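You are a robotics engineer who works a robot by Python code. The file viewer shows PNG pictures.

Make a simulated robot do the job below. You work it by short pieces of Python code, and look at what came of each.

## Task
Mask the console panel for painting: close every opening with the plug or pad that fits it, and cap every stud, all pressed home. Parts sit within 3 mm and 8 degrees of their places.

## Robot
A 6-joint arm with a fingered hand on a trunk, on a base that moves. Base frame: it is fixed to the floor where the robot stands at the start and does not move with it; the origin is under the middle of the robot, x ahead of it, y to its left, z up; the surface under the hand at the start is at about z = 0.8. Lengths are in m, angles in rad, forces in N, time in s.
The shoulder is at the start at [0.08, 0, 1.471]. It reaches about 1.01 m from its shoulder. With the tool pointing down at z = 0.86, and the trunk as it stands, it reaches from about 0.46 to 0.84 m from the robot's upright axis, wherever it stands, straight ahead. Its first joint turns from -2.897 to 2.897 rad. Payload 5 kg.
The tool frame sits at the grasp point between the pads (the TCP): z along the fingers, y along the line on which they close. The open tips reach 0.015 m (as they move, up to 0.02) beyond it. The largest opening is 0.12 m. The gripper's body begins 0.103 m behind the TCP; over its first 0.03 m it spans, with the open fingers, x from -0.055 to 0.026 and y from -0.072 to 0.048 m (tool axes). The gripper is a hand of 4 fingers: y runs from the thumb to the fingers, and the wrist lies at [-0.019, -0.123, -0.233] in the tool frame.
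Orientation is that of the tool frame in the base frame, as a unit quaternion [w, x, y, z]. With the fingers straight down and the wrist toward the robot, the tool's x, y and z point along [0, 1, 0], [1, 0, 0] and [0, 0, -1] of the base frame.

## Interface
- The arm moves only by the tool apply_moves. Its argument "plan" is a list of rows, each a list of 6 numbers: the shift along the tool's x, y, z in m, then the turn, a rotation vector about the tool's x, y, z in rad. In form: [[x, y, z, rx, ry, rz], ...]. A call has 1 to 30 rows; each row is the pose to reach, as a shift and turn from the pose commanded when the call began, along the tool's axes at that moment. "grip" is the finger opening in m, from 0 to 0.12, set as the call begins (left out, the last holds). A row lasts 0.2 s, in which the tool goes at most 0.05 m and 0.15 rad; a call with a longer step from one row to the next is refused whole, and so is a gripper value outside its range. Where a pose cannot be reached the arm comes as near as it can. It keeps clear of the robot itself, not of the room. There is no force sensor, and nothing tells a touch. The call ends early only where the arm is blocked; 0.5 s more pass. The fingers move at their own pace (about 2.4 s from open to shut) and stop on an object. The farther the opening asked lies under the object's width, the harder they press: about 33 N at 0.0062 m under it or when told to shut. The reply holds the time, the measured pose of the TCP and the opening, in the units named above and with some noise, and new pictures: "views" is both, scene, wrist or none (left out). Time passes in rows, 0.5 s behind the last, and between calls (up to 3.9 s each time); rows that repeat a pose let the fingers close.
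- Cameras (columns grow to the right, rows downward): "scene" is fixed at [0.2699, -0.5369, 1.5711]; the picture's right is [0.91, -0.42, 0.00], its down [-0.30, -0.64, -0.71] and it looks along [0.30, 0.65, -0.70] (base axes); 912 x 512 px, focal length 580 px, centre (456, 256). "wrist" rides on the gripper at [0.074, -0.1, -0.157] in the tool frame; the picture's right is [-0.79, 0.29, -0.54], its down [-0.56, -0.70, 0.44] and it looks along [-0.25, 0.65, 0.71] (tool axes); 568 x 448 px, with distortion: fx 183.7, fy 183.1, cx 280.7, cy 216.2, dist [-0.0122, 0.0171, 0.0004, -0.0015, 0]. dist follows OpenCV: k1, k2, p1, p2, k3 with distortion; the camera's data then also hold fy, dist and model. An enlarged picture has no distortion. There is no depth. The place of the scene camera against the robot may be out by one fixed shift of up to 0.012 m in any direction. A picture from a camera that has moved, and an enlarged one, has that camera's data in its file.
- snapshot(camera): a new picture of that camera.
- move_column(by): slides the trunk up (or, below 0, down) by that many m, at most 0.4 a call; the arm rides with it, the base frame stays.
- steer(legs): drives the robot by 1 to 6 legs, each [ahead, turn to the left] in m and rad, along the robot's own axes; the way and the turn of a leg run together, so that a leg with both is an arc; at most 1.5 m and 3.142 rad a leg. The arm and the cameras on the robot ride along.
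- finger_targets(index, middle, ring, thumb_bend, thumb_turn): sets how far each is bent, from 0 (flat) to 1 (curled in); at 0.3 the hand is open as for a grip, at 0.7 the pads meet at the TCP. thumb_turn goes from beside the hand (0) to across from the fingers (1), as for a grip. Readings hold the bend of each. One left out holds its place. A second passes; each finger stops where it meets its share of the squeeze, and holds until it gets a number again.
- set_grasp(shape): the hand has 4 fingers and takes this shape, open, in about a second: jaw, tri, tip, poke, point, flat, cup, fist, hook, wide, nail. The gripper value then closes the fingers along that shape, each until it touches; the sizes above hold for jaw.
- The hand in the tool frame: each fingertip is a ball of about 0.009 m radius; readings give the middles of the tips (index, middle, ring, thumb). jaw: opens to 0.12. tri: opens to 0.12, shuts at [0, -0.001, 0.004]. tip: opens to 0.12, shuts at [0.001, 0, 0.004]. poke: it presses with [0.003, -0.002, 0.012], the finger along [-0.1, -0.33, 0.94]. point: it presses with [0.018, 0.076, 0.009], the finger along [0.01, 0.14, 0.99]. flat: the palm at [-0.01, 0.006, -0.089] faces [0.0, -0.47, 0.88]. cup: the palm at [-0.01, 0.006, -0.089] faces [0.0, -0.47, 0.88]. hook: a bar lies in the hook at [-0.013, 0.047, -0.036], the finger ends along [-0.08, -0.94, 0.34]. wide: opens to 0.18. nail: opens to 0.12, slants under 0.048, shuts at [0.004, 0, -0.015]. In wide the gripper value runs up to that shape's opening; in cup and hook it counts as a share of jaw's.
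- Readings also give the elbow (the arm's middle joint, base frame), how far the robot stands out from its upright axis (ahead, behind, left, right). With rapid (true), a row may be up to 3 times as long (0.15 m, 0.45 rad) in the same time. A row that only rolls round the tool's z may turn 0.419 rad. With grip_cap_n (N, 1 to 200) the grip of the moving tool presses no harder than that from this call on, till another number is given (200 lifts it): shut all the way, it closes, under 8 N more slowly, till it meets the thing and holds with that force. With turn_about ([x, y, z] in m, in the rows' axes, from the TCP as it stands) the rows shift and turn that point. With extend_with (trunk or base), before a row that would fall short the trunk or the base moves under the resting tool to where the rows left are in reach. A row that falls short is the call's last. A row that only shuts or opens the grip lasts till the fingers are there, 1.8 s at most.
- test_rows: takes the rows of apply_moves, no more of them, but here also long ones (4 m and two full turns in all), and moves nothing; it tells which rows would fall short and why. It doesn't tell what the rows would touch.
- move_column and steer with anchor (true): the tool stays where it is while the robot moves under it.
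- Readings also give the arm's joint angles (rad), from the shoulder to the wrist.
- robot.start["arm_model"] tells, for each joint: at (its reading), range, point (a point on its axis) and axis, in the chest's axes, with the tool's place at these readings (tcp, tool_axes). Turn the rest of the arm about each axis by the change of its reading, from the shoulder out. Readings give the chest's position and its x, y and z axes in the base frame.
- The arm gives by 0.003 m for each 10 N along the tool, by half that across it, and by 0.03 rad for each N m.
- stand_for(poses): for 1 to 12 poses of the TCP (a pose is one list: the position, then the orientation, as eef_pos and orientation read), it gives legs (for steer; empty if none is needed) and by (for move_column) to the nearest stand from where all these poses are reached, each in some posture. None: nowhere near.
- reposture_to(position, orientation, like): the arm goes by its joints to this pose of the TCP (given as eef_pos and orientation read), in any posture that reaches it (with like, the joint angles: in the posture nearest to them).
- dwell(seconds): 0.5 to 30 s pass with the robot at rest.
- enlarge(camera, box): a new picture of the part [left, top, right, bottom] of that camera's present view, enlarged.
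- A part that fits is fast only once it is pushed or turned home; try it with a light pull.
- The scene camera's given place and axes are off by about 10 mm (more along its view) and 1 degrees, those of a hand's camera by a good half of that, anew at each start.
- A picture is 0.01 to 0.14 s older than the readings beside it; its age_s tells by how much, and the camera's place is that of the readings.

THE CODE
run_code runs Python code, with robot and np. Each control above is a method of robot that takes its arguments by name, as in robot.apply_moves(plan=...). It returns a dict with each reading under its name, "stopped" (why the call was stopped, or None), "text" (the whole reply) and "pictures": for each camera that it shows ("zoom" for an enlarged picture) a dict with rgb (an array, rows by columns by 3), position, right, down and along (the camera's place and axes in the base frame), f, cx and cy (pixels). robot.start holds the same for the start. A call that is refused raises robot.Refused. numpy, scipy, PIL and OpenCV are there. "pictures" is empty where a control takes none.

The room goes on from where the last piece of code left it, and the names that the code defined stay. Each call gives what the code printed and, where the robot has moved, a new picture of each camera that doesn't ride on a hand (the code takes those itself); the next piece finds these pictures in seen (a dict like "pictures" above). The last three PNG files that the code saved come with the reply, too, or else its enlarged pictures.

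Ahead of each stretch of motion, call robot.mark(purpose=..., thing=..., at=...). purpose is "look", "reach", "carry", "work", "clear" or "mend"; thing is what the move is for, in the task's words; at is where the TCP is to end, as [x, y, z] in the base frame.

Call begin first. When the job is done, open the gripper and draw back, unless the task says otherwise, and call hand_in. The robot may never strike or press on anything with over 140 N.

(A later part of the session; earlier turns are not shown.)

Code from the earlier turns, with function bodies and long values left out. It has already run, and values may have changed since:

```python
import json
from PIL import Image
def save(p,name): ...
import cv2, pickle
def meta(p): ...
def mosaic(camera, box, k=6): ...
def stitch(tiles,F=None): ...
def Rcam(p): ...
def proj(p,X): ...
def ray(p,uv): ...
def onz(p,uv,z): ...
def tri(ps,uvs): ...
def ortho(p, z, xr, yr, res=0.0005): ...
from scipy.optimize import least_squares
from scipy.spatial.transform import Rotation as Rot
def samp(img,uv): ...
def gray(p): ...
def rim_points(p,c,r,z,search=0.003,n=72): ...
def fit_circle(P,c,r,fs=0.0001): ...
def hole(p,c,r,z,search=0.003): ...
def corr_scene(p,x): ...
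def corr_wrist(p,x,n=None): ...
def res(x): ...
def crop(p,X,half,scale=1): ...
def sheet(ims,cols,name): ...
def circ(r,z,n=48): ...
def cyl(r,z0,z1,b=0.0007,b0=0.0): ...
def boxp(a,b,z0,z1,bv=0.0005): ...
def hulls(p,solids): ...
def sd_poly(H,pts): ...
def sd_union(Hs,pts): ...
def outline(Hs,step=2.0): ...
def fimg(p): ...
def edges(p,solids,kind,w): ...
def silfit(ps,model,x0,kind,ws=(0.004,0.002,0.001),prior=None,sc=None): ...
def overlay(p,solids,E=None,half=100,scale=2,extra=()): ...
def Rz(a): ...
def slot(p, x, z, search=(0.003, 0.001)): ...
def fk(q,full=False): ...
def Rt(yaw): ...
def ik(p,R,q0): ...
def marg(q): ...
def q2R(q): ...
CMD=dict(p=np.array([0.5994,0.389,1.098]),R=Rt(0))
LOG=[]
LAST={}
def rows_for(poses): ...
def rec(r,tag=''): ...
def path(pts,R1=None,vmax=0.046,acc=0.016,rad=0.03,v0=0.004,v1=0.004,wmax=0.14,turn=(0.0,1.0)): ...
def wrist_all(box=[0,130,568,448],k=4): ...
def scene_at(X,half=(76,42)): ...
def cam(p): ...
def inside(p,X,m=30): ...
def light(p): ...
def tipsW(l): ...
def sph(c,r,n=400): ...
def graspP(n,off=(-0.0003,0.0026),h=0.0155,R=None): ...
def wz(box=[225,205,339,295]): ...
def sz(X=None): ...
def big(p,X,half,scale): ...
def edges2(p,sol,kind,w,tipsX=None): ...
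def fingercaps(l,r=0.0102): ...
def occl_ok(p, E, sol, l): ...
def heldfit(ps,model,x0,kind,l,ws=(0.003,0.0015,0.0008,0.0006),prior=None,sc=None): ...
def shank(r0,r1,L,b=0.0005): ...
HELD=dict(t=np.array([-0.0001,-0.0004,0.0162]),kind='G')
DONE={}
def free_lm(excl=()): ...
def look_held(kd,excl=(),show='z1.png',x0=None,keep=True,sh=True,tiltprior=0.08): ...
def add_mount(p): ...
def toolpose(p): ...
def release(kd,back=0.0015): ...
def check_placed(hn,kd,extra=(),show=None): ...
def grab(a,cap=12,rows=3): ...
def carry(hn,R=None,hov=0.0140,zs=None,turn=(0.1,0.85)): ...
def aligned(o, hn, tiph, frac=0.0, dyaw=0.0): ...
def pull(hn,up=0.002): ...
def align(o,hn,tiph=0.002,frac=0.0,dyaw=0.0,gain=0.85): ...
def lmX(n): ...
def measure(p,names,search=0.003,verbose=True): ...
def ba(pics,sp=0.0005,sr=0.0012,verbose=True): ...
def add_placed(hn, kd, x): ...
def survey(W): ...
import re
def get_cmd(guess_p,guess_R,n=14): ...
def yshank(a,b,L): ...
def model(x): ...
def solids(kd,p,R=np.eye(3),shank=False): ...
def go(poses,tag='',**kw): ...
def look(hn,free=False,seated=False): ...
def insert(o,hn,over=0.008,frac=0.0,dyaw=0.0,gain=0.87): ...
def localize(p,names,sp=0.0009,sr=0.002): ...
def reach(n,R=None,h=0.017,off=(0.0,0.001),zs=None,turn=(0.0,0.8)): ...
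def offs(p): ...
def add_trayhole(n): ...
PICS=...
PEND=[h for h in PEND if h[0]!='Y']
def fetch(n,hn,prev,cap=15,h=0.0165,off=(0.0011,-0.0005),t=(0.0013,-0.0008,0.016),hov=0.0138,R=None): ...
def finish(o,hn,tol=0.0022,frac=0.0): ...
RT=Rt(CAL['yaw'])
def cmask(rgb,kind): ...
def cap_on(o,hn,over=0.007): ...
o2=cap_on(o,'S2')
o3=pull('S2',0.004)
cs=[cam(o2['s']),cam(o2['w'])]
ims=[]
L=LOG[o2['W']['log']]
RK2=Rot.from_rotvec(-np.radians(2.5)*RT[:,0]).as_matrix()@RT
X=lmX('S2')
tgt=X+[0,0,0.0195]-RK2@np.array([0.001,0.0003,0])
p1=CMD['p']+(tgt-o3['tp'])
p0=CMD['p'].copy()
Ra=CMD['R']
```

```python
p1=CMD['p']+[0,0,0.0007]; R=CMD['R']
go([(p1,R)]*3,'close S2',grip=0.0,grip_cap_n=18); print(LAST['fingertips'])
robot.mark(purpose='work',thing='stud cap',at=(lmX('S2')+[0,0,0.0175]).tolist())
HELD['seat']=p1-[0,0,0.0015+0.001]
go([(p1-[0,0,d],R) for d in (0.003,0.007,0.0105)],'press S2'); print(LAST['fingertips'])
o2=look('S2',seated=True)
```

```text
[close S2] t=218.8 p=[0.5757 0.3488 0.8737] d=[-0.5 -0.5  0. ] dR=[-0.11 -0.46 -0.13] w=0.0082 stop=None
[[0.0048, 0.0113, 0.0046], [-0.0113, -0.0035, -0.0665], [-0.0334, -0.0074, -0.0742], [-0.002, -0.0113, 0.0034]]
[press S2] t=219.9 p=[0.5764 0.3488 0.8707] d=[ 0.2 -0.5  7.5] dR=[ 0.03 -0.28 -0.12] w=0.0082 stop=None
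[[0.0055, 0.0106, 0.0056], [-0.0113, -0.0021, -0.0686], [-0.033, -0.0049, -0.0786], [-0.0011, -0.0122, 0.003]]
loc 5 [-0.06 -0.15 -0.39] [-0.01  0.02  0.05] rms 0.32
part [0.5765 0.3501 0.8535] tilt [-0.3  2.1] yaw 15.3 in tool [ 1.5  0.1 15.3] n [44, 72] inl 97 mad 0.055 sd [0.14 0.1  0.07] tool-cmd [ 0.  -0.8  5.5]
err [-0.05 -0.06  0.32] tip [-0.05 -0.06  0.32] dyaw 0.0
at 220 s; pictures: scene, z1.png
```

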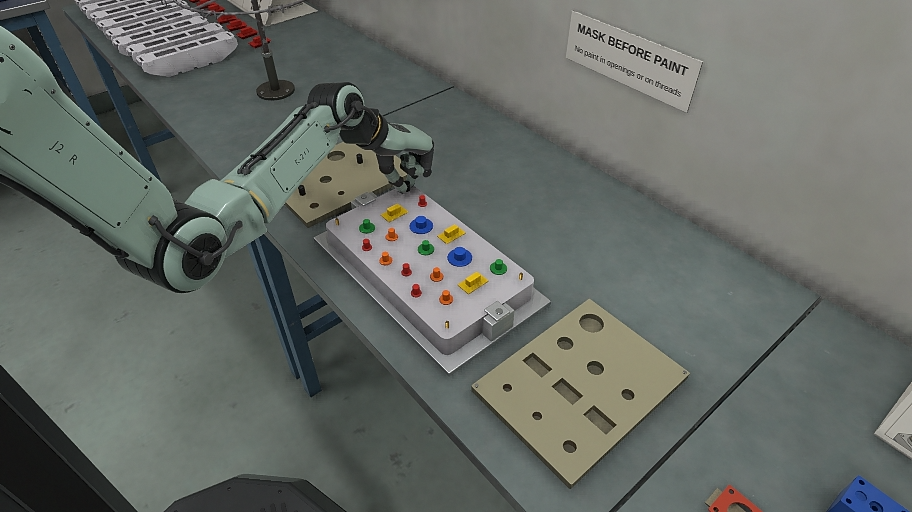

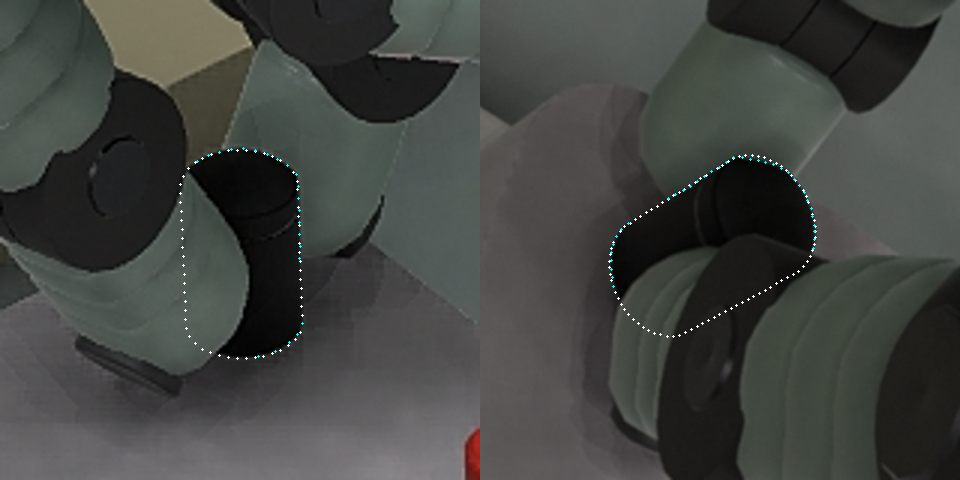

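```python
o3=pull('S2',0.0025); print('RISE',(o3['err'][2]-o2['err'][2])*1000)
```

```text
[pull S2] t=221.5 p=[0.576  0.3496 0.8761] d=[-0.2  0.3  2.4] dR=[-0.06 -0.21 -0.12] w=0.0073 stop=None
[[0.0032, 0.0116, 0.0053], [-0.0113, -0.0021, -0.0686], [-0.033, -0.0049, -0.0786], [0.0053, -0.013, 0.0033]]
loc 6 [-0.55  0.69 -0.07] [ 0.03  0.1  -0.05] rms 0.22
part [0.576  0.3485 0.8548] tilt [-13.    3.8] yaw 15.3 in tool [-0.3 -1.7 22.3] n [27, 32] inl 37 mad 0.091 sd [0.21 0.25 0.65] tool-cmd [ 0.4 -0.4  3.4]
err [-0.57 -1.66  1.62] tip [-0.57 -1.66  1.62] dyaw 0.0
RISE 1.2993957347109397
at 222 s; pictures: scene, z1.png
```

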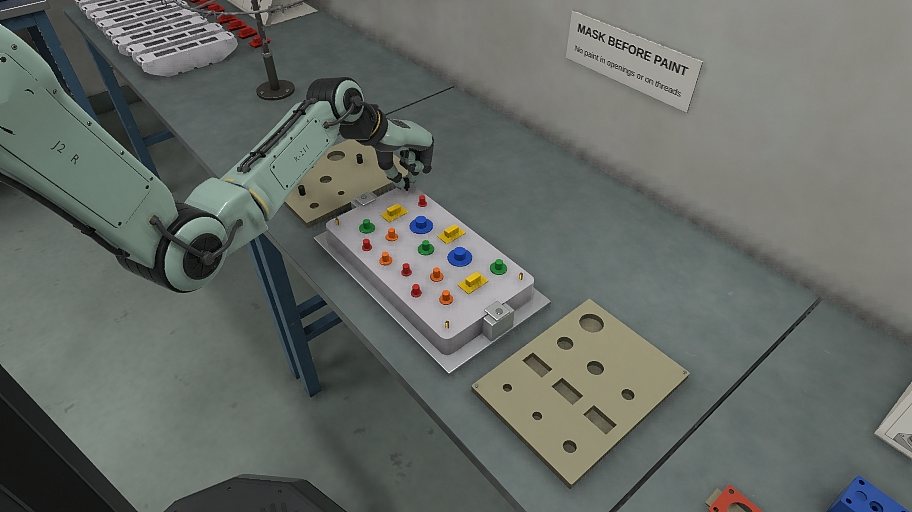

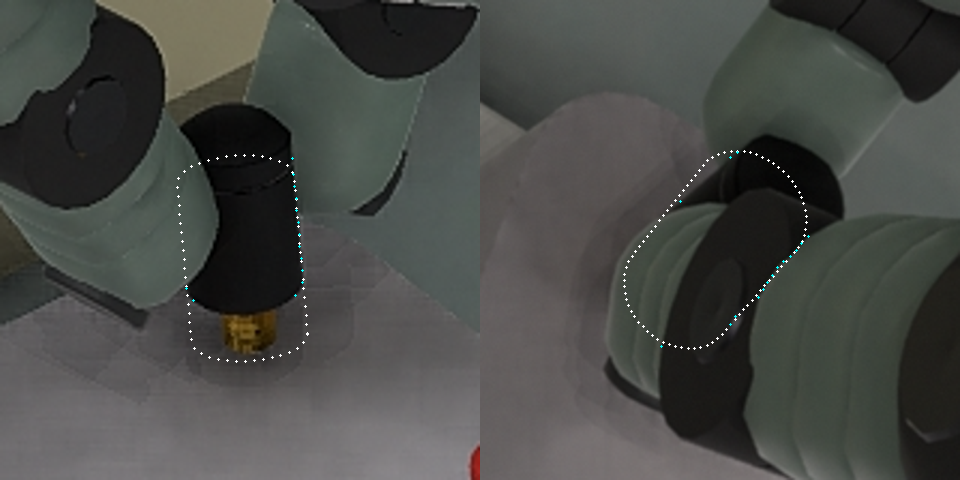

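```python
print(LAST['text'])
for L in LOG[-9:]: print(L['tag'],L['t'],L['cmd_p'],L['p'],L['ch'],L['q'])
def get_cmd(guess_p,guess_R,n=24):
    rng=np.random.default_rng(0); rows=[];T=[]
    for i in range(n):
        d=rng.uniform(-0.05,0.05,3); rv=np.array([0,0,rng.uniform(-0.4,0.4)])
        row=[float(v) for v in np.r_[d,rv]]
        t=robot.test_rows(plan=[row])['text']; m=re.search(r'base frame\): (\[\[.*?\]\])',t)
        if m and 'every row is in reach' in t: rows.append(row); T.append(np.array(json.loads(m.group(1))))
    tips0=np.array(LAST['fingertips'])
    def f(x):
        R=Rot.from_rotvec(x[3:6]).as_matrix()@guess_R; tp=tips0+x[6:].reshape(4,3); o=[]
        for row,t in zip(rows,T):
            o.append(((tp@Rot.from_rotvec(row[3:]).as_matrix().T+row[:3])@R.T+guess_p+x[:3]-t).ravel()/0.0003)
        return np.r_[np.concatenate(o),x[6:]/0.0006]
    s=least_squares(f,np.zeros(18),x_scale=0.001); print(len(rows),'dp',(s.x[:3]*1000).round(2),'dR',np.degrees(s.x[3:6]).round(2),'rms',np.sqrt((s.fun**2).mean()).round(2))
    return guess_p+s.x[:3],Rot.from_rotvec(s.x[3:6]).as_matrix()@guess_R
pc,Rc=get_cmd(CMD['p'],CMD['R'])
HELD['t']=np.array([0.002,0,0.0165]); o5=look('S2'); PICS.pop() if False else None
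```

```text
clock: 221.5
eef_pos: [0.576, 0.3496, 0.8761]
orientation: [0.015, 0.606, 0.795, 0.018]
gripper_width: 0.0073
shape: tip
bend: [0.67, 1.0, 1.0, 0.68, 1.0]
fingertips: [[0.0032, 0.0116, 0.0053], [-0.0113, -0.0021, -0.0686], [-0.033, -0.0049, -0.0786], [0.0053, -0.013, 0.0033]]
joint angles: [-0.672, 0.239, 0.0, 1.503, -0.286, -1.107, 0.447]
elbow: [0.1831, 0.0804, 1.086]
joints allow a turn about the tool's z of: [1.745, -2.094]
trunk travel left (down, up): [-0.75, 0.09]
robot x, y, heading: [0.0005, 0.003, -0.0]
stands out: [0.628, 0.296, 0.405, 0.338]
chest position: [0.0011, -0.0003, 1.471]
chest axes: [[1.0, -0.0002, -0.0002], [0.0002, 1.0, 0.0003], [0.0002, -0.0003, 1.0]]
hover S2 211.3 [0.5766 0.3489 0.8891] [0.5768 0.3471 0.8907] [-0.      0.0004  1.4707] [-0.665  0.251  0.     1.531 -0.267 -1.159  0.424]
align S2 212.0 [0.5746 0.3495 0.8843] [0.5753 0.3496 0.8849] [-0.0004  0.0001  1.4707] [-0.681  0.218  0.     1.541 -0.309 -1.1    0.459]
start S2 213.1 [0.5752 0.3495 0.8755] [0.574  0.3495 0.8754] [-0.      0.0003  1.4707] [-0.681  0.218  0.     1.515 -0.312 -1.073  0.468]
press S2 214.1 [0.5752 0.3495 0.8605] [0.5752 0.3499 0.8676] [-0.0027 -0.0015  1.4706] [-0.681  0.22   0.     1.484 -0.318 -1.04   0.478]
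pull S2 215.2 [0.5752 0.3495 0.8715] [0.5746 0.3486 0.8712] [-0.0006  0.      1.4715] [-0.679  0.22   0.     1.499 -0.314 -1.059  0.471]
regrip S2 217.1 [0.5762 0.3493 0.873 ] [0.5754 0.3511 0.8726] [-0.0005  0.0001  1.4716] [-0.672  0.237  0.     1.491 -0.291 -1.091  0.454]
close S2 218.8 [0.5762 0.3493 0.8737] [0.5757 0.3488 0.8737] [-0.0005  0.0001  1.4716] [-0.672  0.236  0.     1.496 -0.29  -1.094  0.452]
press S2 219.9 [0.5762 0.3493 0.8632] [0.5764 0.3488 0.8707] [-0.002  -0.0011  1.4704] [-0.668  0.239  0.     1.477 -0.288 -1.082  0.452]
pull S2 221.5 [0.5762 0.3493 0.8737] [0.576  0.3496 0.8761] [ 0.0011 -0.0003  1.471 ] [-0.672  0.239  0.     1.503 -0.286 -1.107  0.447]
24 dp [-0.08 -0.02  0.3 ] dR [-0.15 -0.11  0.01] rms 0.92
loc 6 [-0.55  0.68 -0.07] [ 0.03  0.09 -0.05] rms 0.22
part [0.5765 0.35   0.8608] tilt [-6.1  1. ] yaw 15.3 in tool [ 1.1 -0.5 16.3] n [73, 71] inl 108 mad 0.063 sd [0.09 0.11 0.07] tool-cmd [ 0.4 -0.4  3.4]
err [-0.09 -0.1   7.62] tip [-0.09 -0.1   7.62] dyaw 0.0
at 222 s; pictures: scene, z1.png
```

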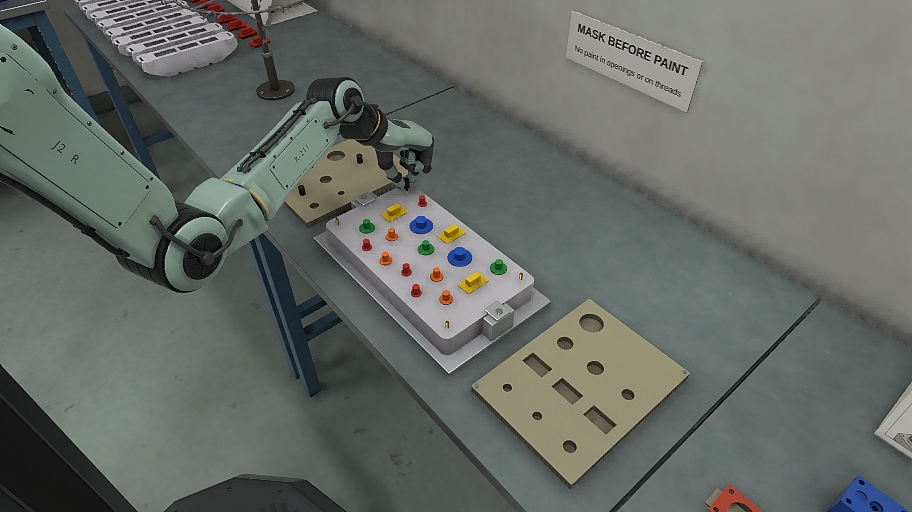

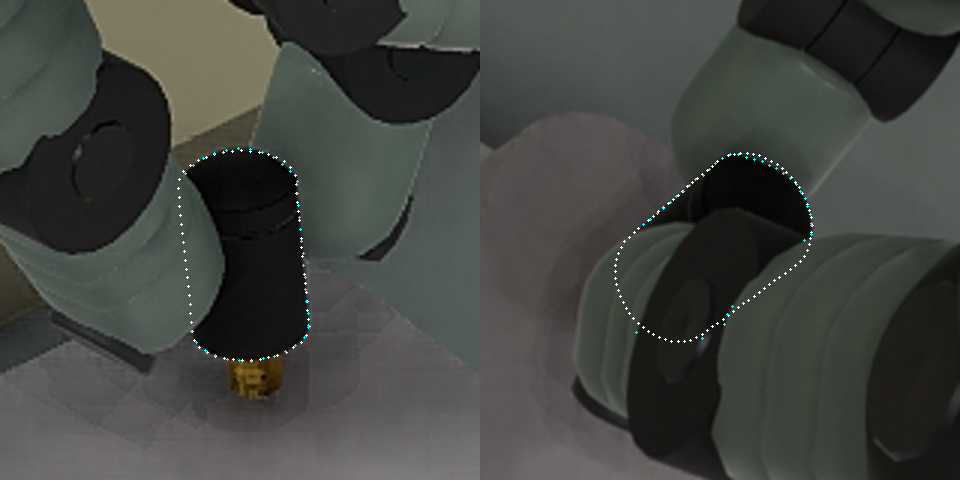

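```python
r=robot.dwell(seconds=0.5); rec(r,'settle'); print(r['fingertips'],r['chest position'])
o5=look('S2')
```

```text
[settle] t=222.0 p=[0.576  0.3497 0.8761] d=[-0.2  0.4  2.4] dR=[-0.06 -0.21 -0.12] w=0.0072 stop=None
[[0.0032, 0.0116, 0.0053], [-0.0113, -0.0021, -0.0686], [-0.033, -0.0049, -0.0786], [0.0053, -0.013, 0.0033]] [0.0012, -0.0002, 1.4709]
loc 6 [-0.47  0.64 -0.16] [ 0.02  0.1  -0.05] rms 0.21
part [0.5765 0.3501 0.8606] tilt [-6.8  1.3] yaw 15.3 in tool [ 1.  -0.5 16.4] n [73, 68] inl 104 mad 0.083 sd [0.11 0.27 0.09] tool-cmd [ 0.4 -0.2  3.3]
err [-0.04 -0.07  7.46] tip [-0.04 -0.07  7.46] dyaw 0.0
at 222 s; pictures: scene, z1.png
```

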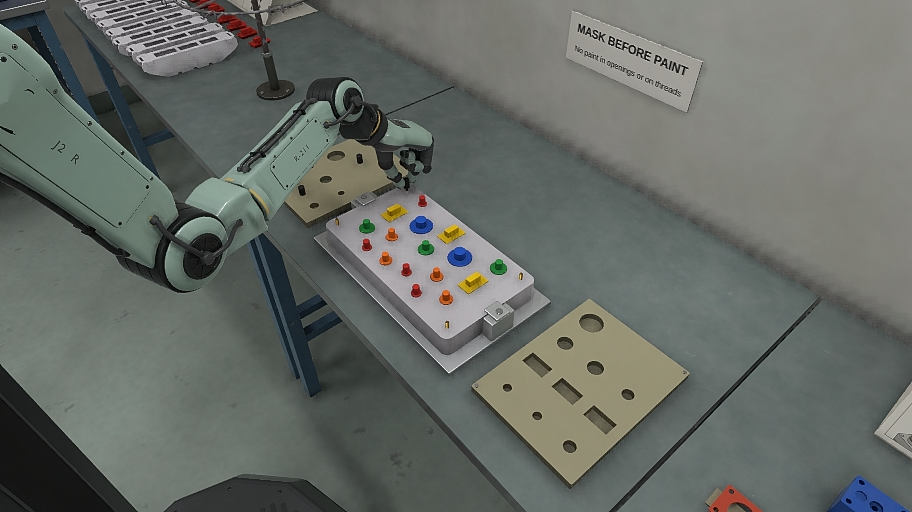

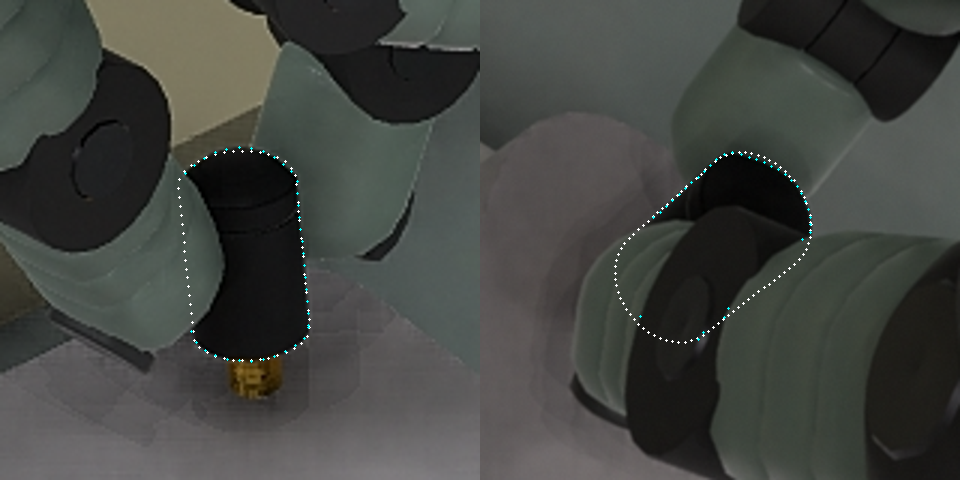

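```python
robot.mark(purpose='mend',thing='stud cap',at=(lmX('S2')+[0,0,0.0195]).tolist())
p1=CMD['p']+[0,0,-0.0007]-RT[:,0]*0.0005
go([(CMD['p'],CMD['R']),(p1,CMD['R'])],'loosen S2',grip=0.019); print(LAST['fingertips'])
o4=look('S2',seated=True)
```

```text
[loosen S2] t=224.4 p=[0.577  0.3491 0.8738] d=[0.7 0.2 0.8] dR=[-0.09 -0.05 -0.12] w=0.0204 stop=None
[[0.0007, 0.0177, 0.0044], [-0.011, -0.0053, -0.0557], [-0.033, -0.0082, -0.0654], [0.0007, -0.0199, 0.0037]]
loc 5 [ 0.68 -0.36 -0.61] [-0.01  0.03  0.02] rms 0.33
part [0.5764 0.35   0.8548] tilt [-0.1  0. ] yaw 15.4 in tool [ 1.2 -0.3 18.2] n [81, 93] inl 148 mad 0.039 sd [0.09 0.06 0.06] tool-cmd [-0.1 -0.1  0. ]
err [-0.2  -0.13  1.6 ] tip [-0.2  -0.13  1.6 ] dyaw 0.0
at 224 s; pictures: scene, z1.png
```

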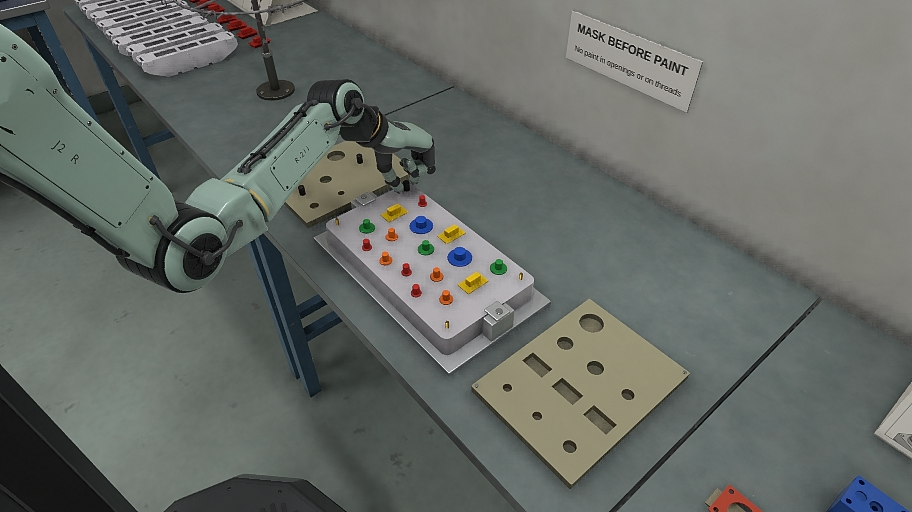

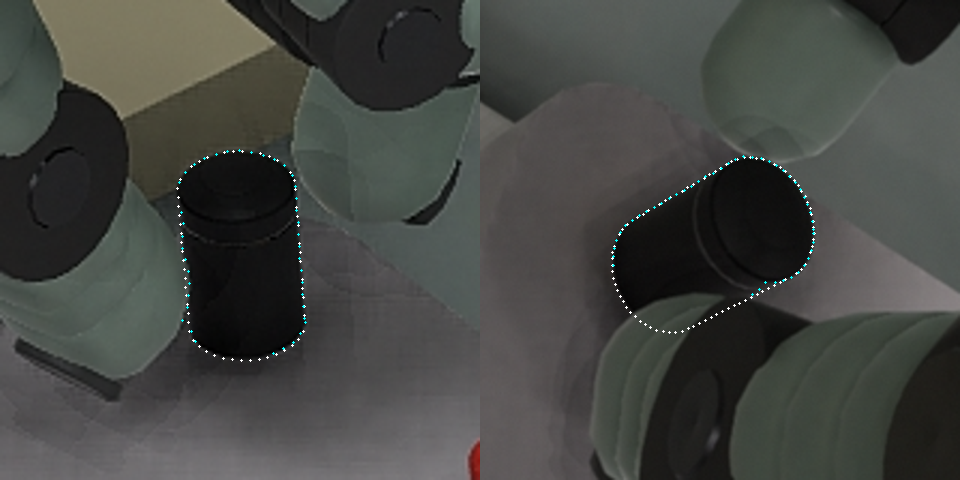

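```python
p1=CMD['p'].copy(); R=CMD['R']
go([(p1,R)]*3,'close S2',grip=0.0,grip_cap_n=14); print(LAST['fingertips'])
robot.mark(purpose='work',thing='stud cap',at=(lmX('S2')+[0,0,0.0175]).tolist())
go([(p1-[0,0,d],R) for d in (0.003,0.007,0.0105)],'press S2'); print(LAST['fingertips'],LAST['chest position'])
o2=look('S2',seated=True)
```

```text
[close S2] t=225.9 p=[0.5769 0.3491 0.874 ] d=[0.6 0.2 1. ] dR=[-0.09 -0.05 -0.12] w=0.0108 stop=None
[[0.0023, 0.0122, 0.0041], [-0.0109, -0.0039, -0.0628], [-0.0334, -0.0077, -0.0726], [-0.0014, -0.0131, 0.0027]]
[press S2] t=226.9 p=[0.5763 0.3497 0.8689] d=[0.  0.8 6.4] dR=[-0.05 -0.37  0.04] w=0.0108 stop=None
[[0.0019, 0.0109, 0.0042], [-0.011, -0.002, -0.0689], [-0.0335, -0.0053, -0.0772], [-0.0014, -0.0131, 0.0027]] [-0.0028, -0.0009, 1.4718]
loc 5 [-0.23  0.39  0.1 ] [-0.03  0.05  0.09] rms 0.35
part [0.5766 0.35   0.8535] tilt [-0.6 -0.3] yaw 15.4 in tool [ 0.9 -0.8 15. ] n [46, 77] inl 112 mad 0.047 sd [0.15 0.08 0.07] tool-cmd [0.6 0.4 6.1]
err [ 0.05 -0.1   0.35] tip [ 0.05 -0.1   0.35] dyaw 0.0
at 227 s; pictures: scene, z1.png
```

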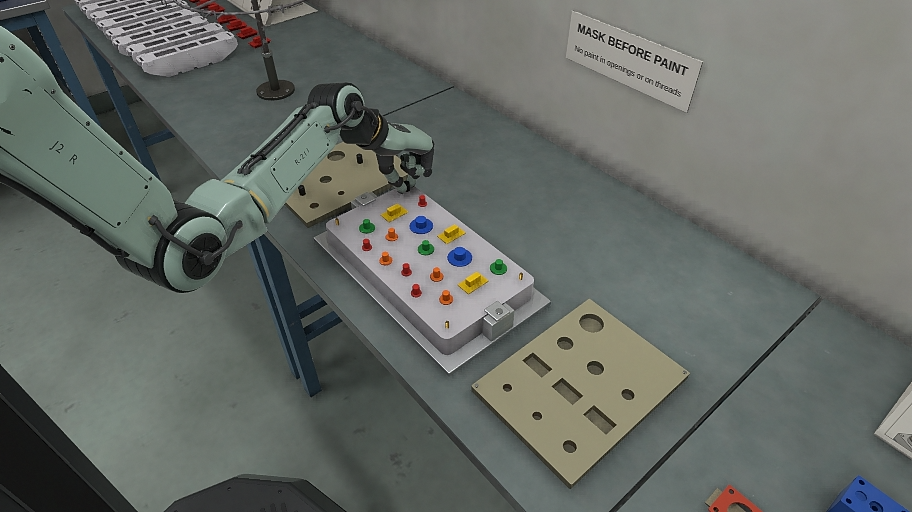

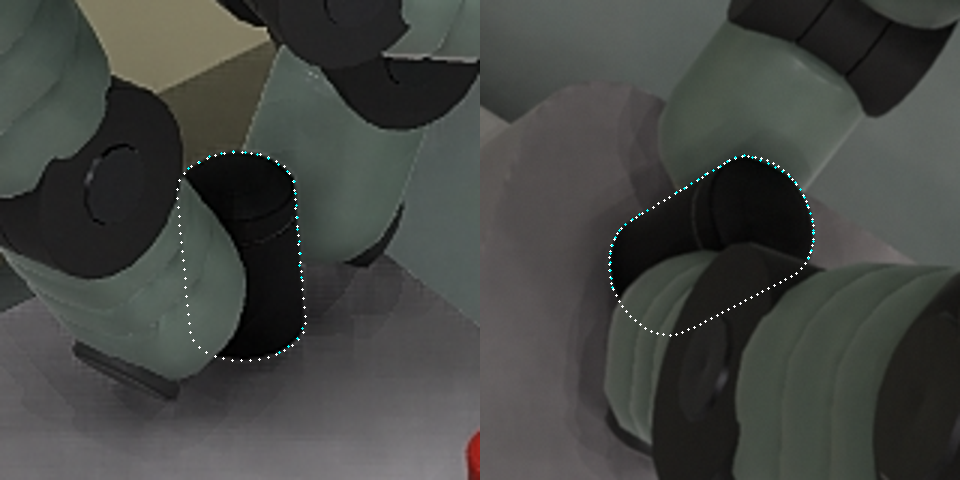

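```python
def pull2(hn,o2,up=0.0023):
    p0=CMD['p'].copy(); p1=np.r_[p0[:2],o2['tp'][2]+up]; R=CMD['R']
    go([(p0+(p1-p0)*f,R) for f in (0.45,0.75,0.92,1.0)],'pull '+hn); print(LAST['fingertips'],LAST['chest position'])
    o3=look(hn,seated=True); print('RISE',round((o3['err'][2]-o2['err'][2])*1000,2)); return o3
o3=pull2('S2',o2)
```

```text
[pull S2] t=227.8 p=[0.576  0.3481 0.8701] d=[-0.3 -0.8 -0.8] dR=[-0.09 -0.05 -0.12] w=0.0105 stop=None
[[0.0019, 0.0109, 0.0042], [-0.011, -0.002, -0.0689], [-0.0335, -0.0053, -0.0772], [-0.0014, -0.0131, 0.0027]] [0.0003, 0.0005, 1.4704]
loc 5 [ 1.37  0.16 -0.6 ] [ 0.02 -0.02 -0.04] rms 0.36
part [0.5767 0.35   0.8535] tilt [-0.4 -0.8] yaw 15.4 in tool [ 1.2 -0.3 16.3] n [51, 81] inl 105 mad 0.049 sd [0.12 0.06 0.07] tool-cmd [ 0.3 -0.1 -1. ]
err [ 0.11 -0.16  0.39] tip [ 0.11 -0.16  0.39] dyaw 0.0
RISE 0.04
at 228 s; pictures: scene, z1.png
```

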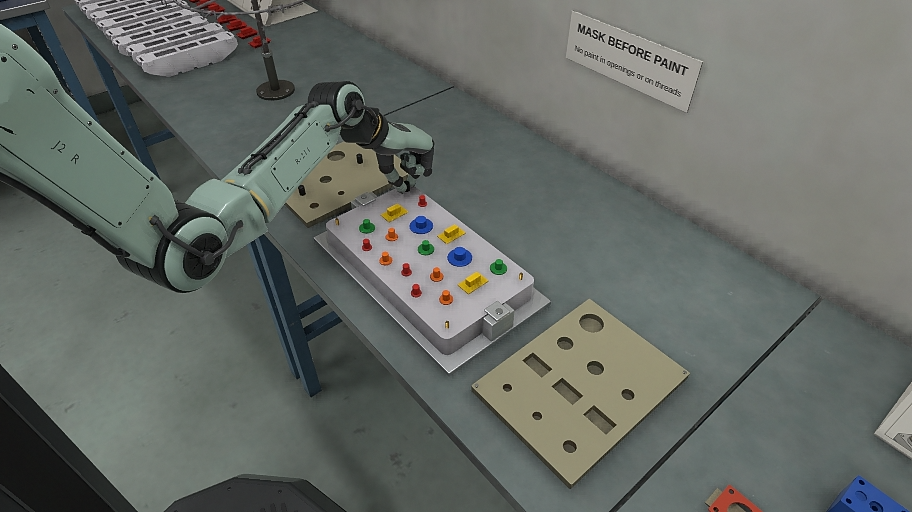

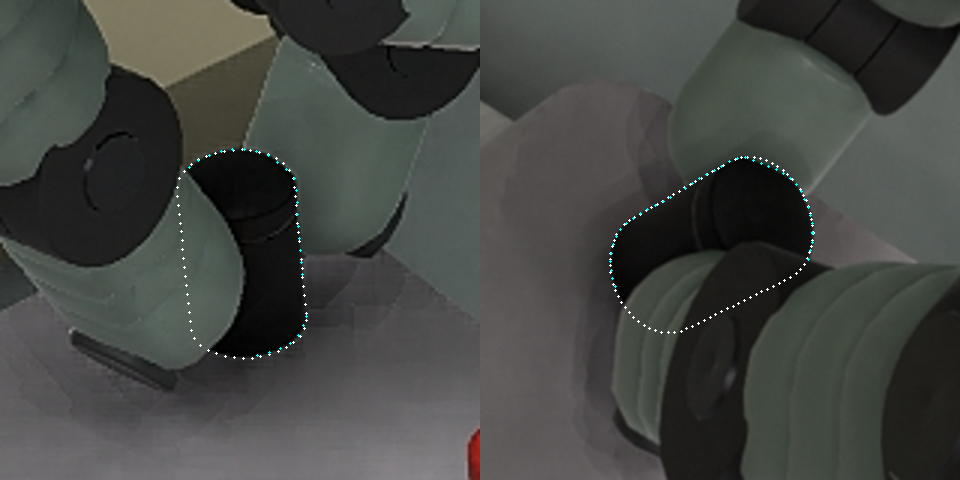

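```python
DONE['S2']='kD'; PEND.append('S2')
def reach_cap(n,h=0.0192):
    a=reach(n,R=RK2,h=h,off=(0.0012,-0.0003),zs=0.92)
    w=wz(); w['nz']=a['W']['nz']; fimg(w); X=lmX(n); save(w,'z2.png')
    xy,i=silfit([cam(w)],lambda x:solids('K',np.r_[x,X[2]]),X[:2],'K',ws=(0.002,0.001,0.001)); print('cap seen',((xy-X[:2])*1000).round(2),i['n'],round(i['mad'],3))
    if i['n'][0]>60 and np.abs(xy-X[:2]).max()<0.0015: a['corr'][:2]+=xy-X[:2]
    print('corr',a['corr']); return a
def cap_height(hn,show=None):
    X=lmX(hn); s_=sz(X); fimg(s_); c=cam(s_)
    x,i=heldfit([c],lambda x:solids('K',np.r_[x[0],x[1],x[2]],Rot.from_rotvec([x[3],x[4],0]).as_matrix()),np.r_[X+[0,0,0.0007],0,0],'K',-1,sc=[.001]*3+[.05]*2,prior=lambda x:np.r_[(x[:2]-X[:2])*3000,x[3:5]*20])
    print('cap',hn,((x[:3]-X)*1000).round(2),np.degrees(x[3:5]).round(1),i['n'],round(i['mad'],3)); return overlay(c,solids('K',X),None,60,3)
release('K',back=0.001); a_=reach_cap('kC'); cap_height('S2').save('z1.png')
```

```text
[clear] t=230.1 p=[0.5755 0.35   0.8937] d=[-0.8  1.1  0.8] dR=[ 0.   -0.12  0.04] w=0.027 stop=None
[reach kC] t=232.4 p=[0.5352 0.5338 0.8346] d=[-0.1  0.   0.1] dR=[ 0.   -0.12  0.04] w=0.0284 stop=None
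loc 5 [0.23 0.62 0.64] [-0.03  0.03  0.04] rms 0.73
tool-cmd [ 0.3  0.7 -0.2] part in tool [ 1.  -1.7 19. ] tips [[0.0006, 0.022, 0.0058], [-0.0127, -0.0045, -0.0557], [-0.0328, -0.008, -0.0665], [0.0012, -0.0239, 0.0029]]
cap seen [ 0.11 -0.16] [131] 0.076
corr [-0.0003 -0.0005  0.0002]
cap S2 [-0.01  0.    0.74] [ 2.4 -0.8] [94] 0.036
at 232 s; pictures: scene, z2.png, z1.png
```

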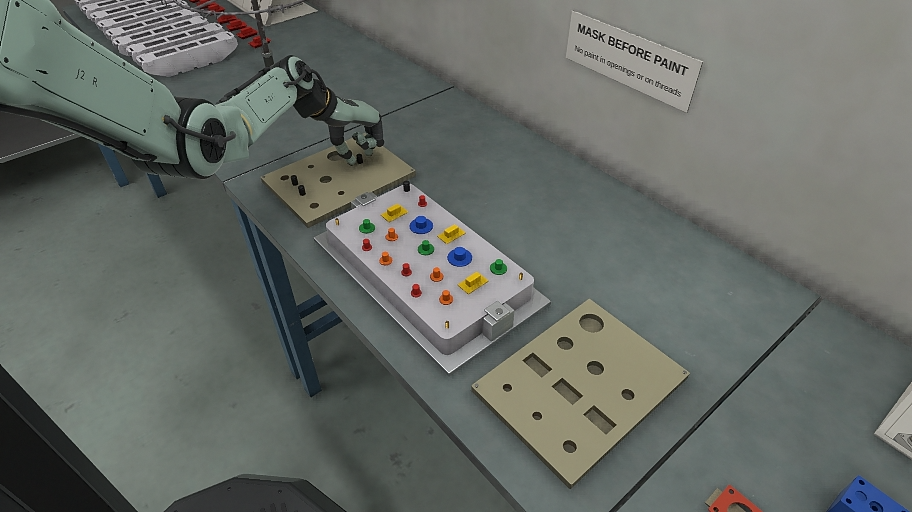

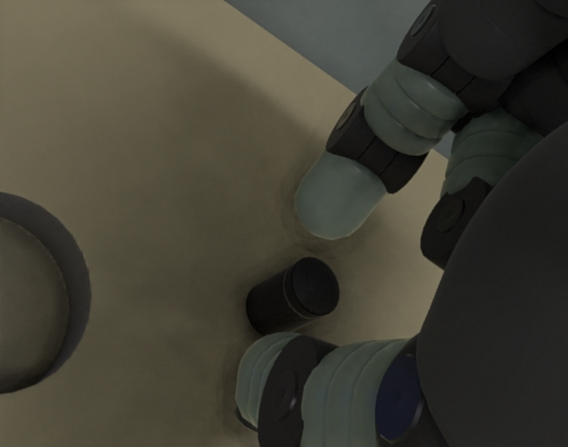

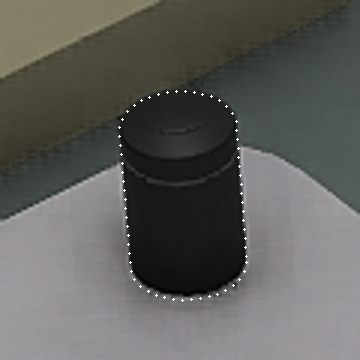

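```python
def cap_z(s_,hn):
    X=lmX(hn); fimg(s_); c=cam(s_)
    x,i=heldfit([c],lambda x:solids('K',X+np.r_[0,0,x[0]]+x[1]*c['right']),[0.0007,0],'K',-1); return round(x[0]*1000,2)
print('loose',cap_z(o4['s'],'S2'),'pressed',cap_z(o2['s'],'S2'),'now',cap_z(sz(lmX('S2')),'S2'))
grab(a_,14,rows=4); HELD['t']=np.array([0.001,0.0,0.0171]); o=carry('S4',RK2,hov=0.018); survey(o['W'])
```

```text
loose 1.51 pressed 0.39 now 0.44
[close kC] t=234.7 p=[0.5357 0.5334 0.8333] d=[ 0.7  0.1 -1.4] dR=[ 0.   -0.12  0.04] w=0.0089 stop=None
[[0.0032, 0.0116, 0.0056], [-0.0115, -0.0037, -0.0673], [-0.0322, -0.007, -0.0761], [-0.0001, -0.0128, 0.003]]
[hover S4] t=238.6 p=[0.6609 0.0407 0.8872] d=[-0.3  0.8 -0.6] dR=[ 0.   -0.12  0.04] w=0.0093 stop=None
[[0.0032, 0.0116, 0.0056], [-0.0114, -0.0017, -0.0691], [-0.0338, -0.0044, -0.0789], [0.001, -0.013, 0.0031]]
loc 6 [-0.03  1.14 -0.02] [-0.01 -0.09  0.09] rms 0.32
part [0.6612 0.0425 0.8706] tilt [-1.3  1.8] yaw 15.4 in tool [ 2.5 -0.5 17.1] n [60, 83] inl 109 mad 0.063 sd [0.1  0.06 0.11] tool-cmd [ 0.4  0.1 -0.1]
err [-0.79  1.   17.39] tip [-0.79  1.   17.39] dyaw 0.0
at 239 s; pictures: scene, z1.png
```

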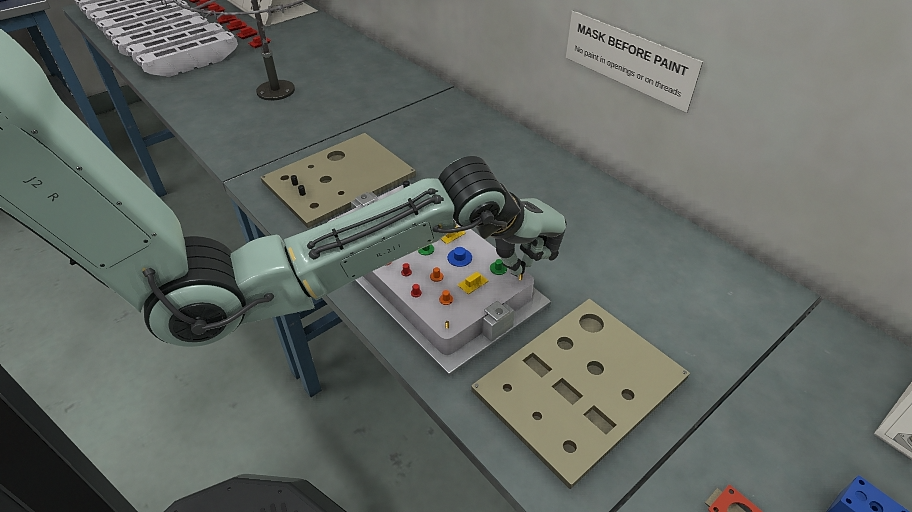

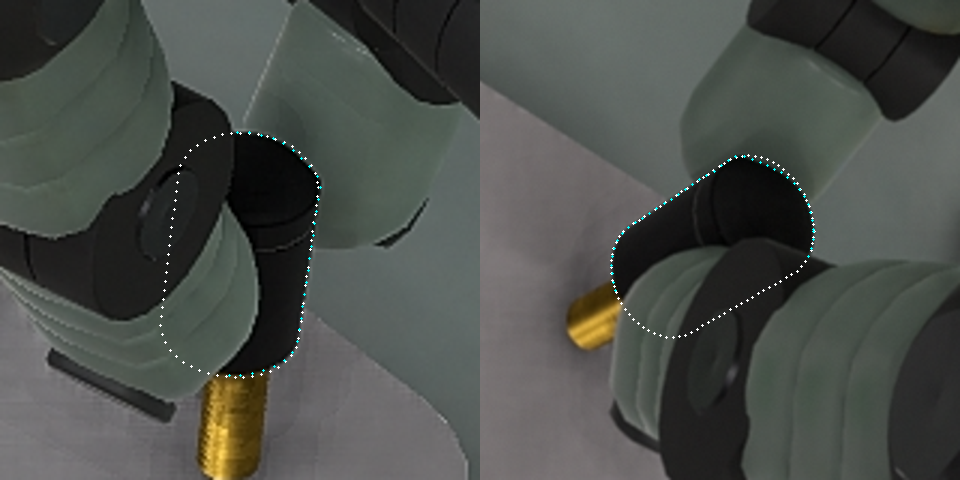

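```python
o2=cap_on(o,'S4',over=0.0075)
if o2['err'][2]<0.0008: o3=pull2('S4',o2)
```

```text
[start S4] t=239.6 p=[0.6613 0.0385 0.8796] d=[-0.6 -0.5  1.2] dR=[ 0.   -0.12  0.04] w=0.0093 stop=None
loc 6 [-0.42 -1.23  0.37] [-0.03 -0.03  0.07] rms 0.31
part [0.6616 0.0416 0.8617] tilt [-1.5  1.3] yaw 15.3 in tool [ 2.4 -0.3 17. ] n [61, 83] inl 111 mad 0.055 sd [0.1  0.06 0.1 ] tool-cmd [-0.2  0.3  0.3]
err [-0.43  0.1   8.49] tip [-0.43  0.1   8.49] dyaw 0.0
[press S4] t=240.9 p=[0.6627 0.0394 0.8685] d=[0.8 0.4 5.6] dR=[-0.04 -0.37 -0.12] w=0.01 stop=None
[[0.0029, 0.0111, 0.0048], [-0.0114, -0.0017, -0.0691], [-0.0338, -0.0044, -0.0789], [0.001, -0.013, 0.0031]]
loc 6 [0.24 1.2  0.01] [ 0.02 -0.07  0.01] rms 0.29
part [0.662  0.0417 0.8535] tilt [-0.1  1.3] yaw 15.3 in tool [ 2.8 -0.6 15.3] n [50, 84] inl 115 mad 0.059 sd [0.11 0.07 0.1 ] tool-cmd [ 0.6 -0.1  6. ]
err [0.   0.16 0.37] tip [0.   0.16 0.37] dyaw 0.0
[pull S4] t=241.9 p=[0.6623 0.0383 0.8693] d=[ 0.4 -0.7 -1.9] dR=[-0.08 -0.05 -0.28] w=0.0099 stop=None
[[0.0029, 0.0111, 0.0048], [-0.0114, -0.0017, -0.0691], [-0.0338, -0.0044, -0.0789], [0.001, -0.0133, 0.0031]] [-0.0005, 0.0006, 1.471]
loc 6 [-0.64  0.12  0.21] [-0.03 -0.06 -0.01] rms 0.39
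part [0.6621 0.0417 0.8535] tilt [-0.  -0.8] yaw 15.3 in tool [ 2.6 -0.1 16.7] n [57, 83] inl 107 mad 0.064 sd [0.09 0.06 0.15] tool-cmd [ 0.2  0.2 -1. ]
err [0.09 0.22 0.35] tip [0.09 0.22 0.35] dyaw 0.0
RISE -0.01
at 242 s; pictures: scene, z1.png
```

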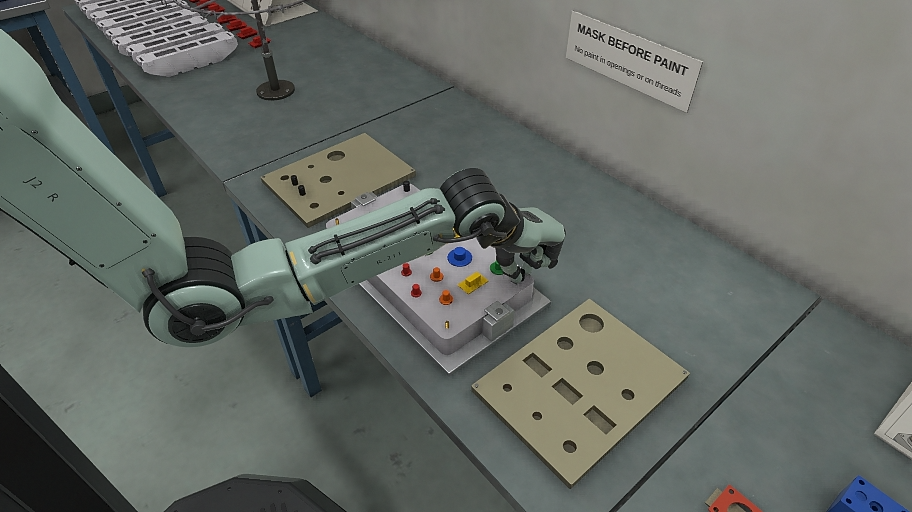

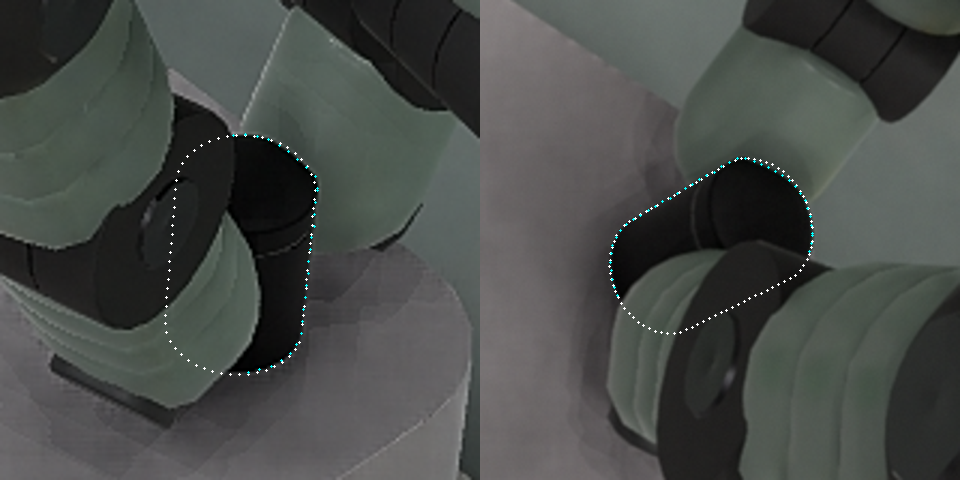

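```python
DONE['S4']='kC'; PEND.append('S4')
release('K',back=0.001); a_=reach_cap('kA'); print('S4 now',cap_z(sz(lmX('S4')),'S4'))
if np.abs(a_['corr']).max()<0.003:
    grab(a_,14,rows=4); HELD['t']=np.array([0.0016,-0.0003,0.0171]); o=carry('S3',RK2,hov=0.0182); survey(o['W'])
```

```text
[clear] t=244.1 p=[0.6614 0.0386 0.8925] d=[-0.5 -0.4 -0.7] dR=[-0.15 -0.14 -0.13] w=0.027 stop=None
[reach kA] t=247.8 p=[0.3922 0.4752 0.8353] d=[ 1.4 -0.1  0.2] dR=[-0.15 -0.14 -0.13] w=0.029 stop=None
loc 7 [-0.79 -0.39 -0.27] [ 0.01 -0.01 -0.08] rms 0.76
tool-cmd [ 1.  -0.3  0.1] part in tool [ 1.9 -1.3 20. ] tips [[0.0014, 0.0233, 0.0049], [-0.011, -0.0041, -0.0565], [-0.033, -0.0087, -0.0654], [-0.0004, -0.0241, 0.0024]]
cap seen [ 0.18 -0.05] [133] 0.09
corr [-0.0001  0.0005 -0.0008]
S4 now 0.75
[close kA] t=250.0 p=[0.3912 0.4764 0.8342] d=[ 0.5  0.6 -0.1] dR=[-0.15 -0.14 -0.13] w=0.011 stop=None
[[0.0033, 0.0129, 0.004], [-0.0113, -0.004, -0.0687], [-0.0334, -0.0068, -0.0768], [-0.0005, -0.0144, 0.0034]]
[hover S3] t=253.8 p=[ 0.5058 -0.0014  0.8888] d=[-1.9  1.3  1.1] dR=[-0.09 -0.05 -0.12] w=0.0104 stop=None
[[0.0033, 0.0129, 0.004], [-0.0112, -0.0035, -0.069], [-0.0329, -0.0048, -0.077], [0.0023, -0.0145, 0.0026]]
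loc 6 [ 0.43 -0.45 -0.28] [ 0.04 -0.07 -0.1 ] rms 0.56
part [0.5077 0.0009 0.8705] tilt [ 1.2 -1.8] yaw 15.3 in tool [ 2.8  0.6 18.2] n [77, 88] inl 131 mad 0.064 sd [0.08 0.06 0.07] tool-cmd [-0.6  0.6  0.9]
err [-0.19  2.09 17.3 ] tip [-0.19  2.09 17.3 ] dyaw 0.0
PLACED S4 [0.12 0.35 0.49] tilt [ 0.6 -0.5  0. ] 0.051
at 254 s; pictures: scene, z2.png, z1.png
```

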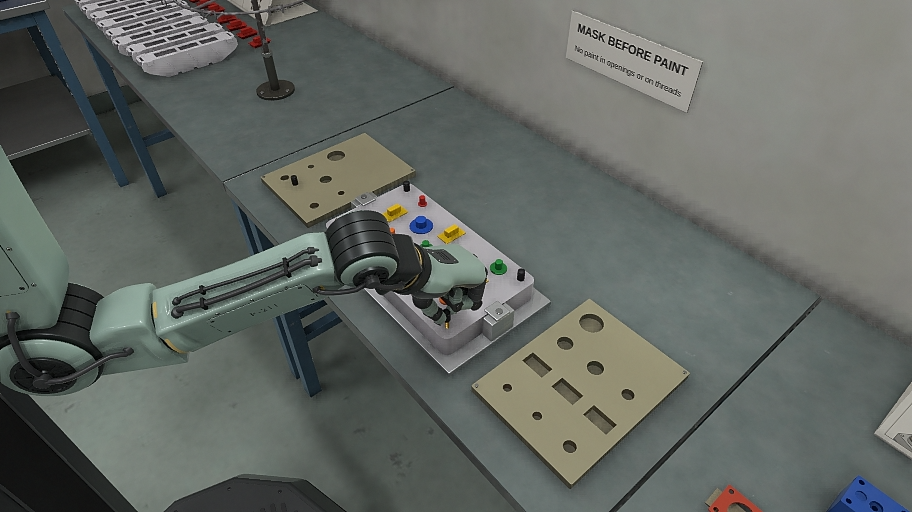

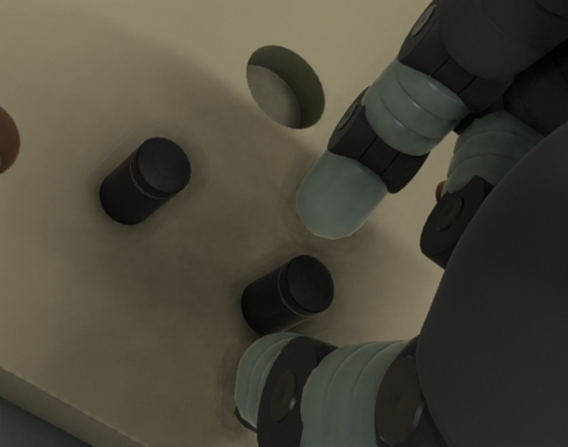

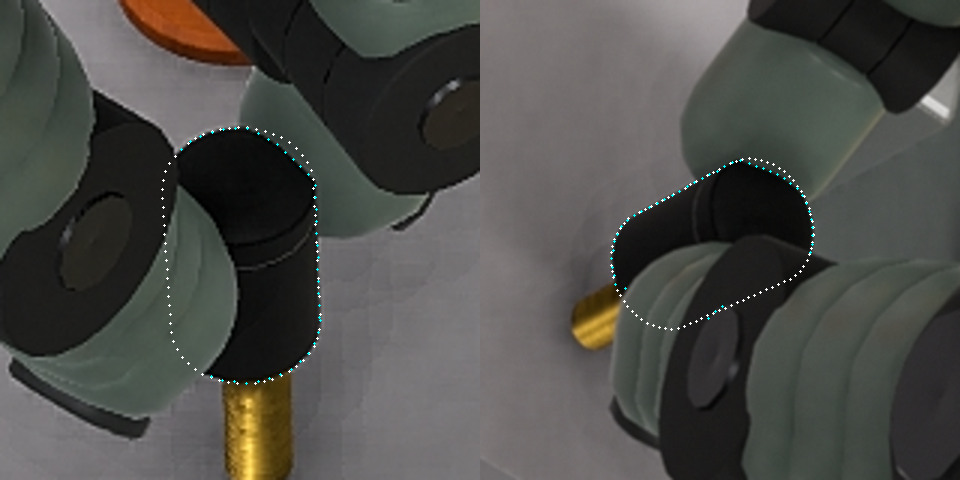

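```python
o2=cap_on(o,'S3',over=0.0075)
if o2['err'][2]<0.0008: o3=pull2('S3',o2)
```

```text
[start S3] t=254.9 p=[ 0.5085 -0.0057  0.8826] d=[ 0.7 -1.1  4.2] dR=[-0.04 -0.37 -0.03] w=0.0105 stop=None
loc 7 [ 0.51 -1.28 -0.02] [-0.05 -0.   -0.01] rms 0.49
part [ 0.5096 -0.0016  0.867 ] tilt [1.8 1.6] yaw 15.3 in tool [ 3.1  0.2 16. ] n [75, 90] inl 128 mad 0.065 sd [0.09 0.06 0.07] tool-cmd [ 1.5 -0.3  4.7]
err [ 1.72 -0.45 13.88] tip [ 1.72 -0.45 13.88] dyaw 0.0
CAP DID NOT SLIDE ON
at 255 s; pictures: scene, z1.png
```

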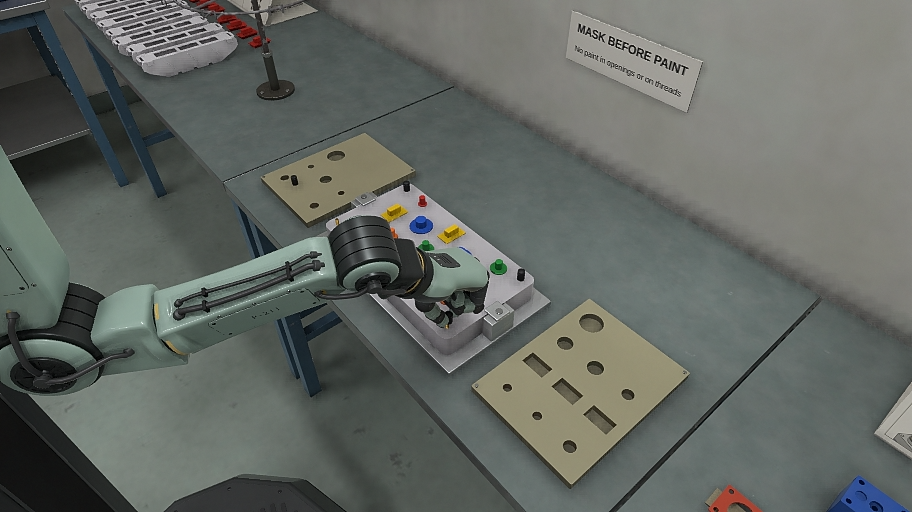

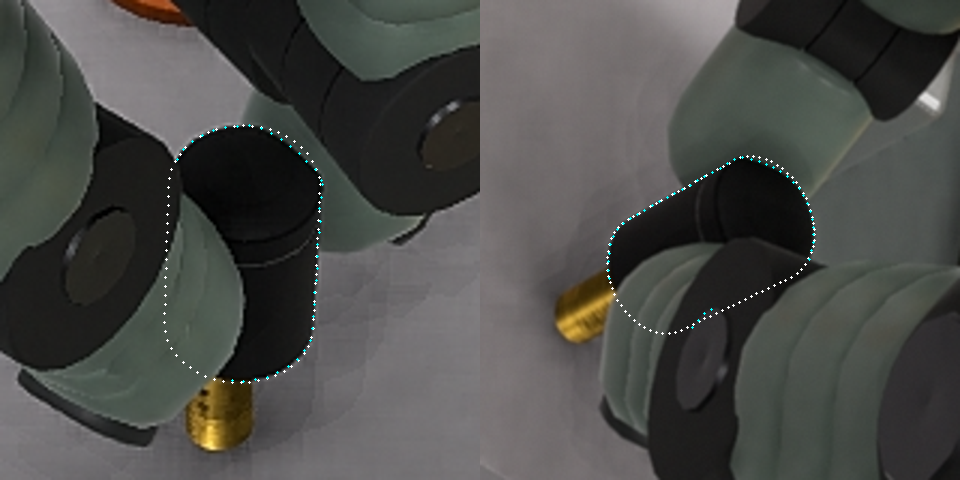

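```python
robot.mark(purpose='mend',thing='stud cap',at=(lmX('S3')+[0,0,0.033]).tolist())
p0=CMD['p'].copy(); R=CMD['R']
go([(p0+[0,0,0.0045],R),(p0+[-0.0004,0.0001,0.0075],R),(p0+[-0.0011,0.0003,0.0075],R)],'lift S3'); HELD['t']=np.array([0.003,0.0004,0.017])
o=look('S3')
```

```text
[lift S3] t=255.9 p=[ 0.5055 -0.0046  0.8859] d=[-1.2 -0.3  0. ] dR=[-0.15 -0.14 -0.13] w=0.0102 stop=None
loc 7 [0.55 1.13 0.42] [-0.03 -0.   -0.11] rms 0.52
part [ 0.5072 -0.0022  0.8692] tilt [0.5 0.1] yaw 15.3 in tool [ 2.8  0.2 17.1] n [76, 87] inl 115 mad 0.058 sd [0.08 0.06 0.08] tool-cmd [ 0.3 -0.9  0.4]
err [-0.63 -1.04 16.03] tip [-0.63 -1.04 16.03] dyaw 0.0
at 256 s; pictures: scene, z1.png
```

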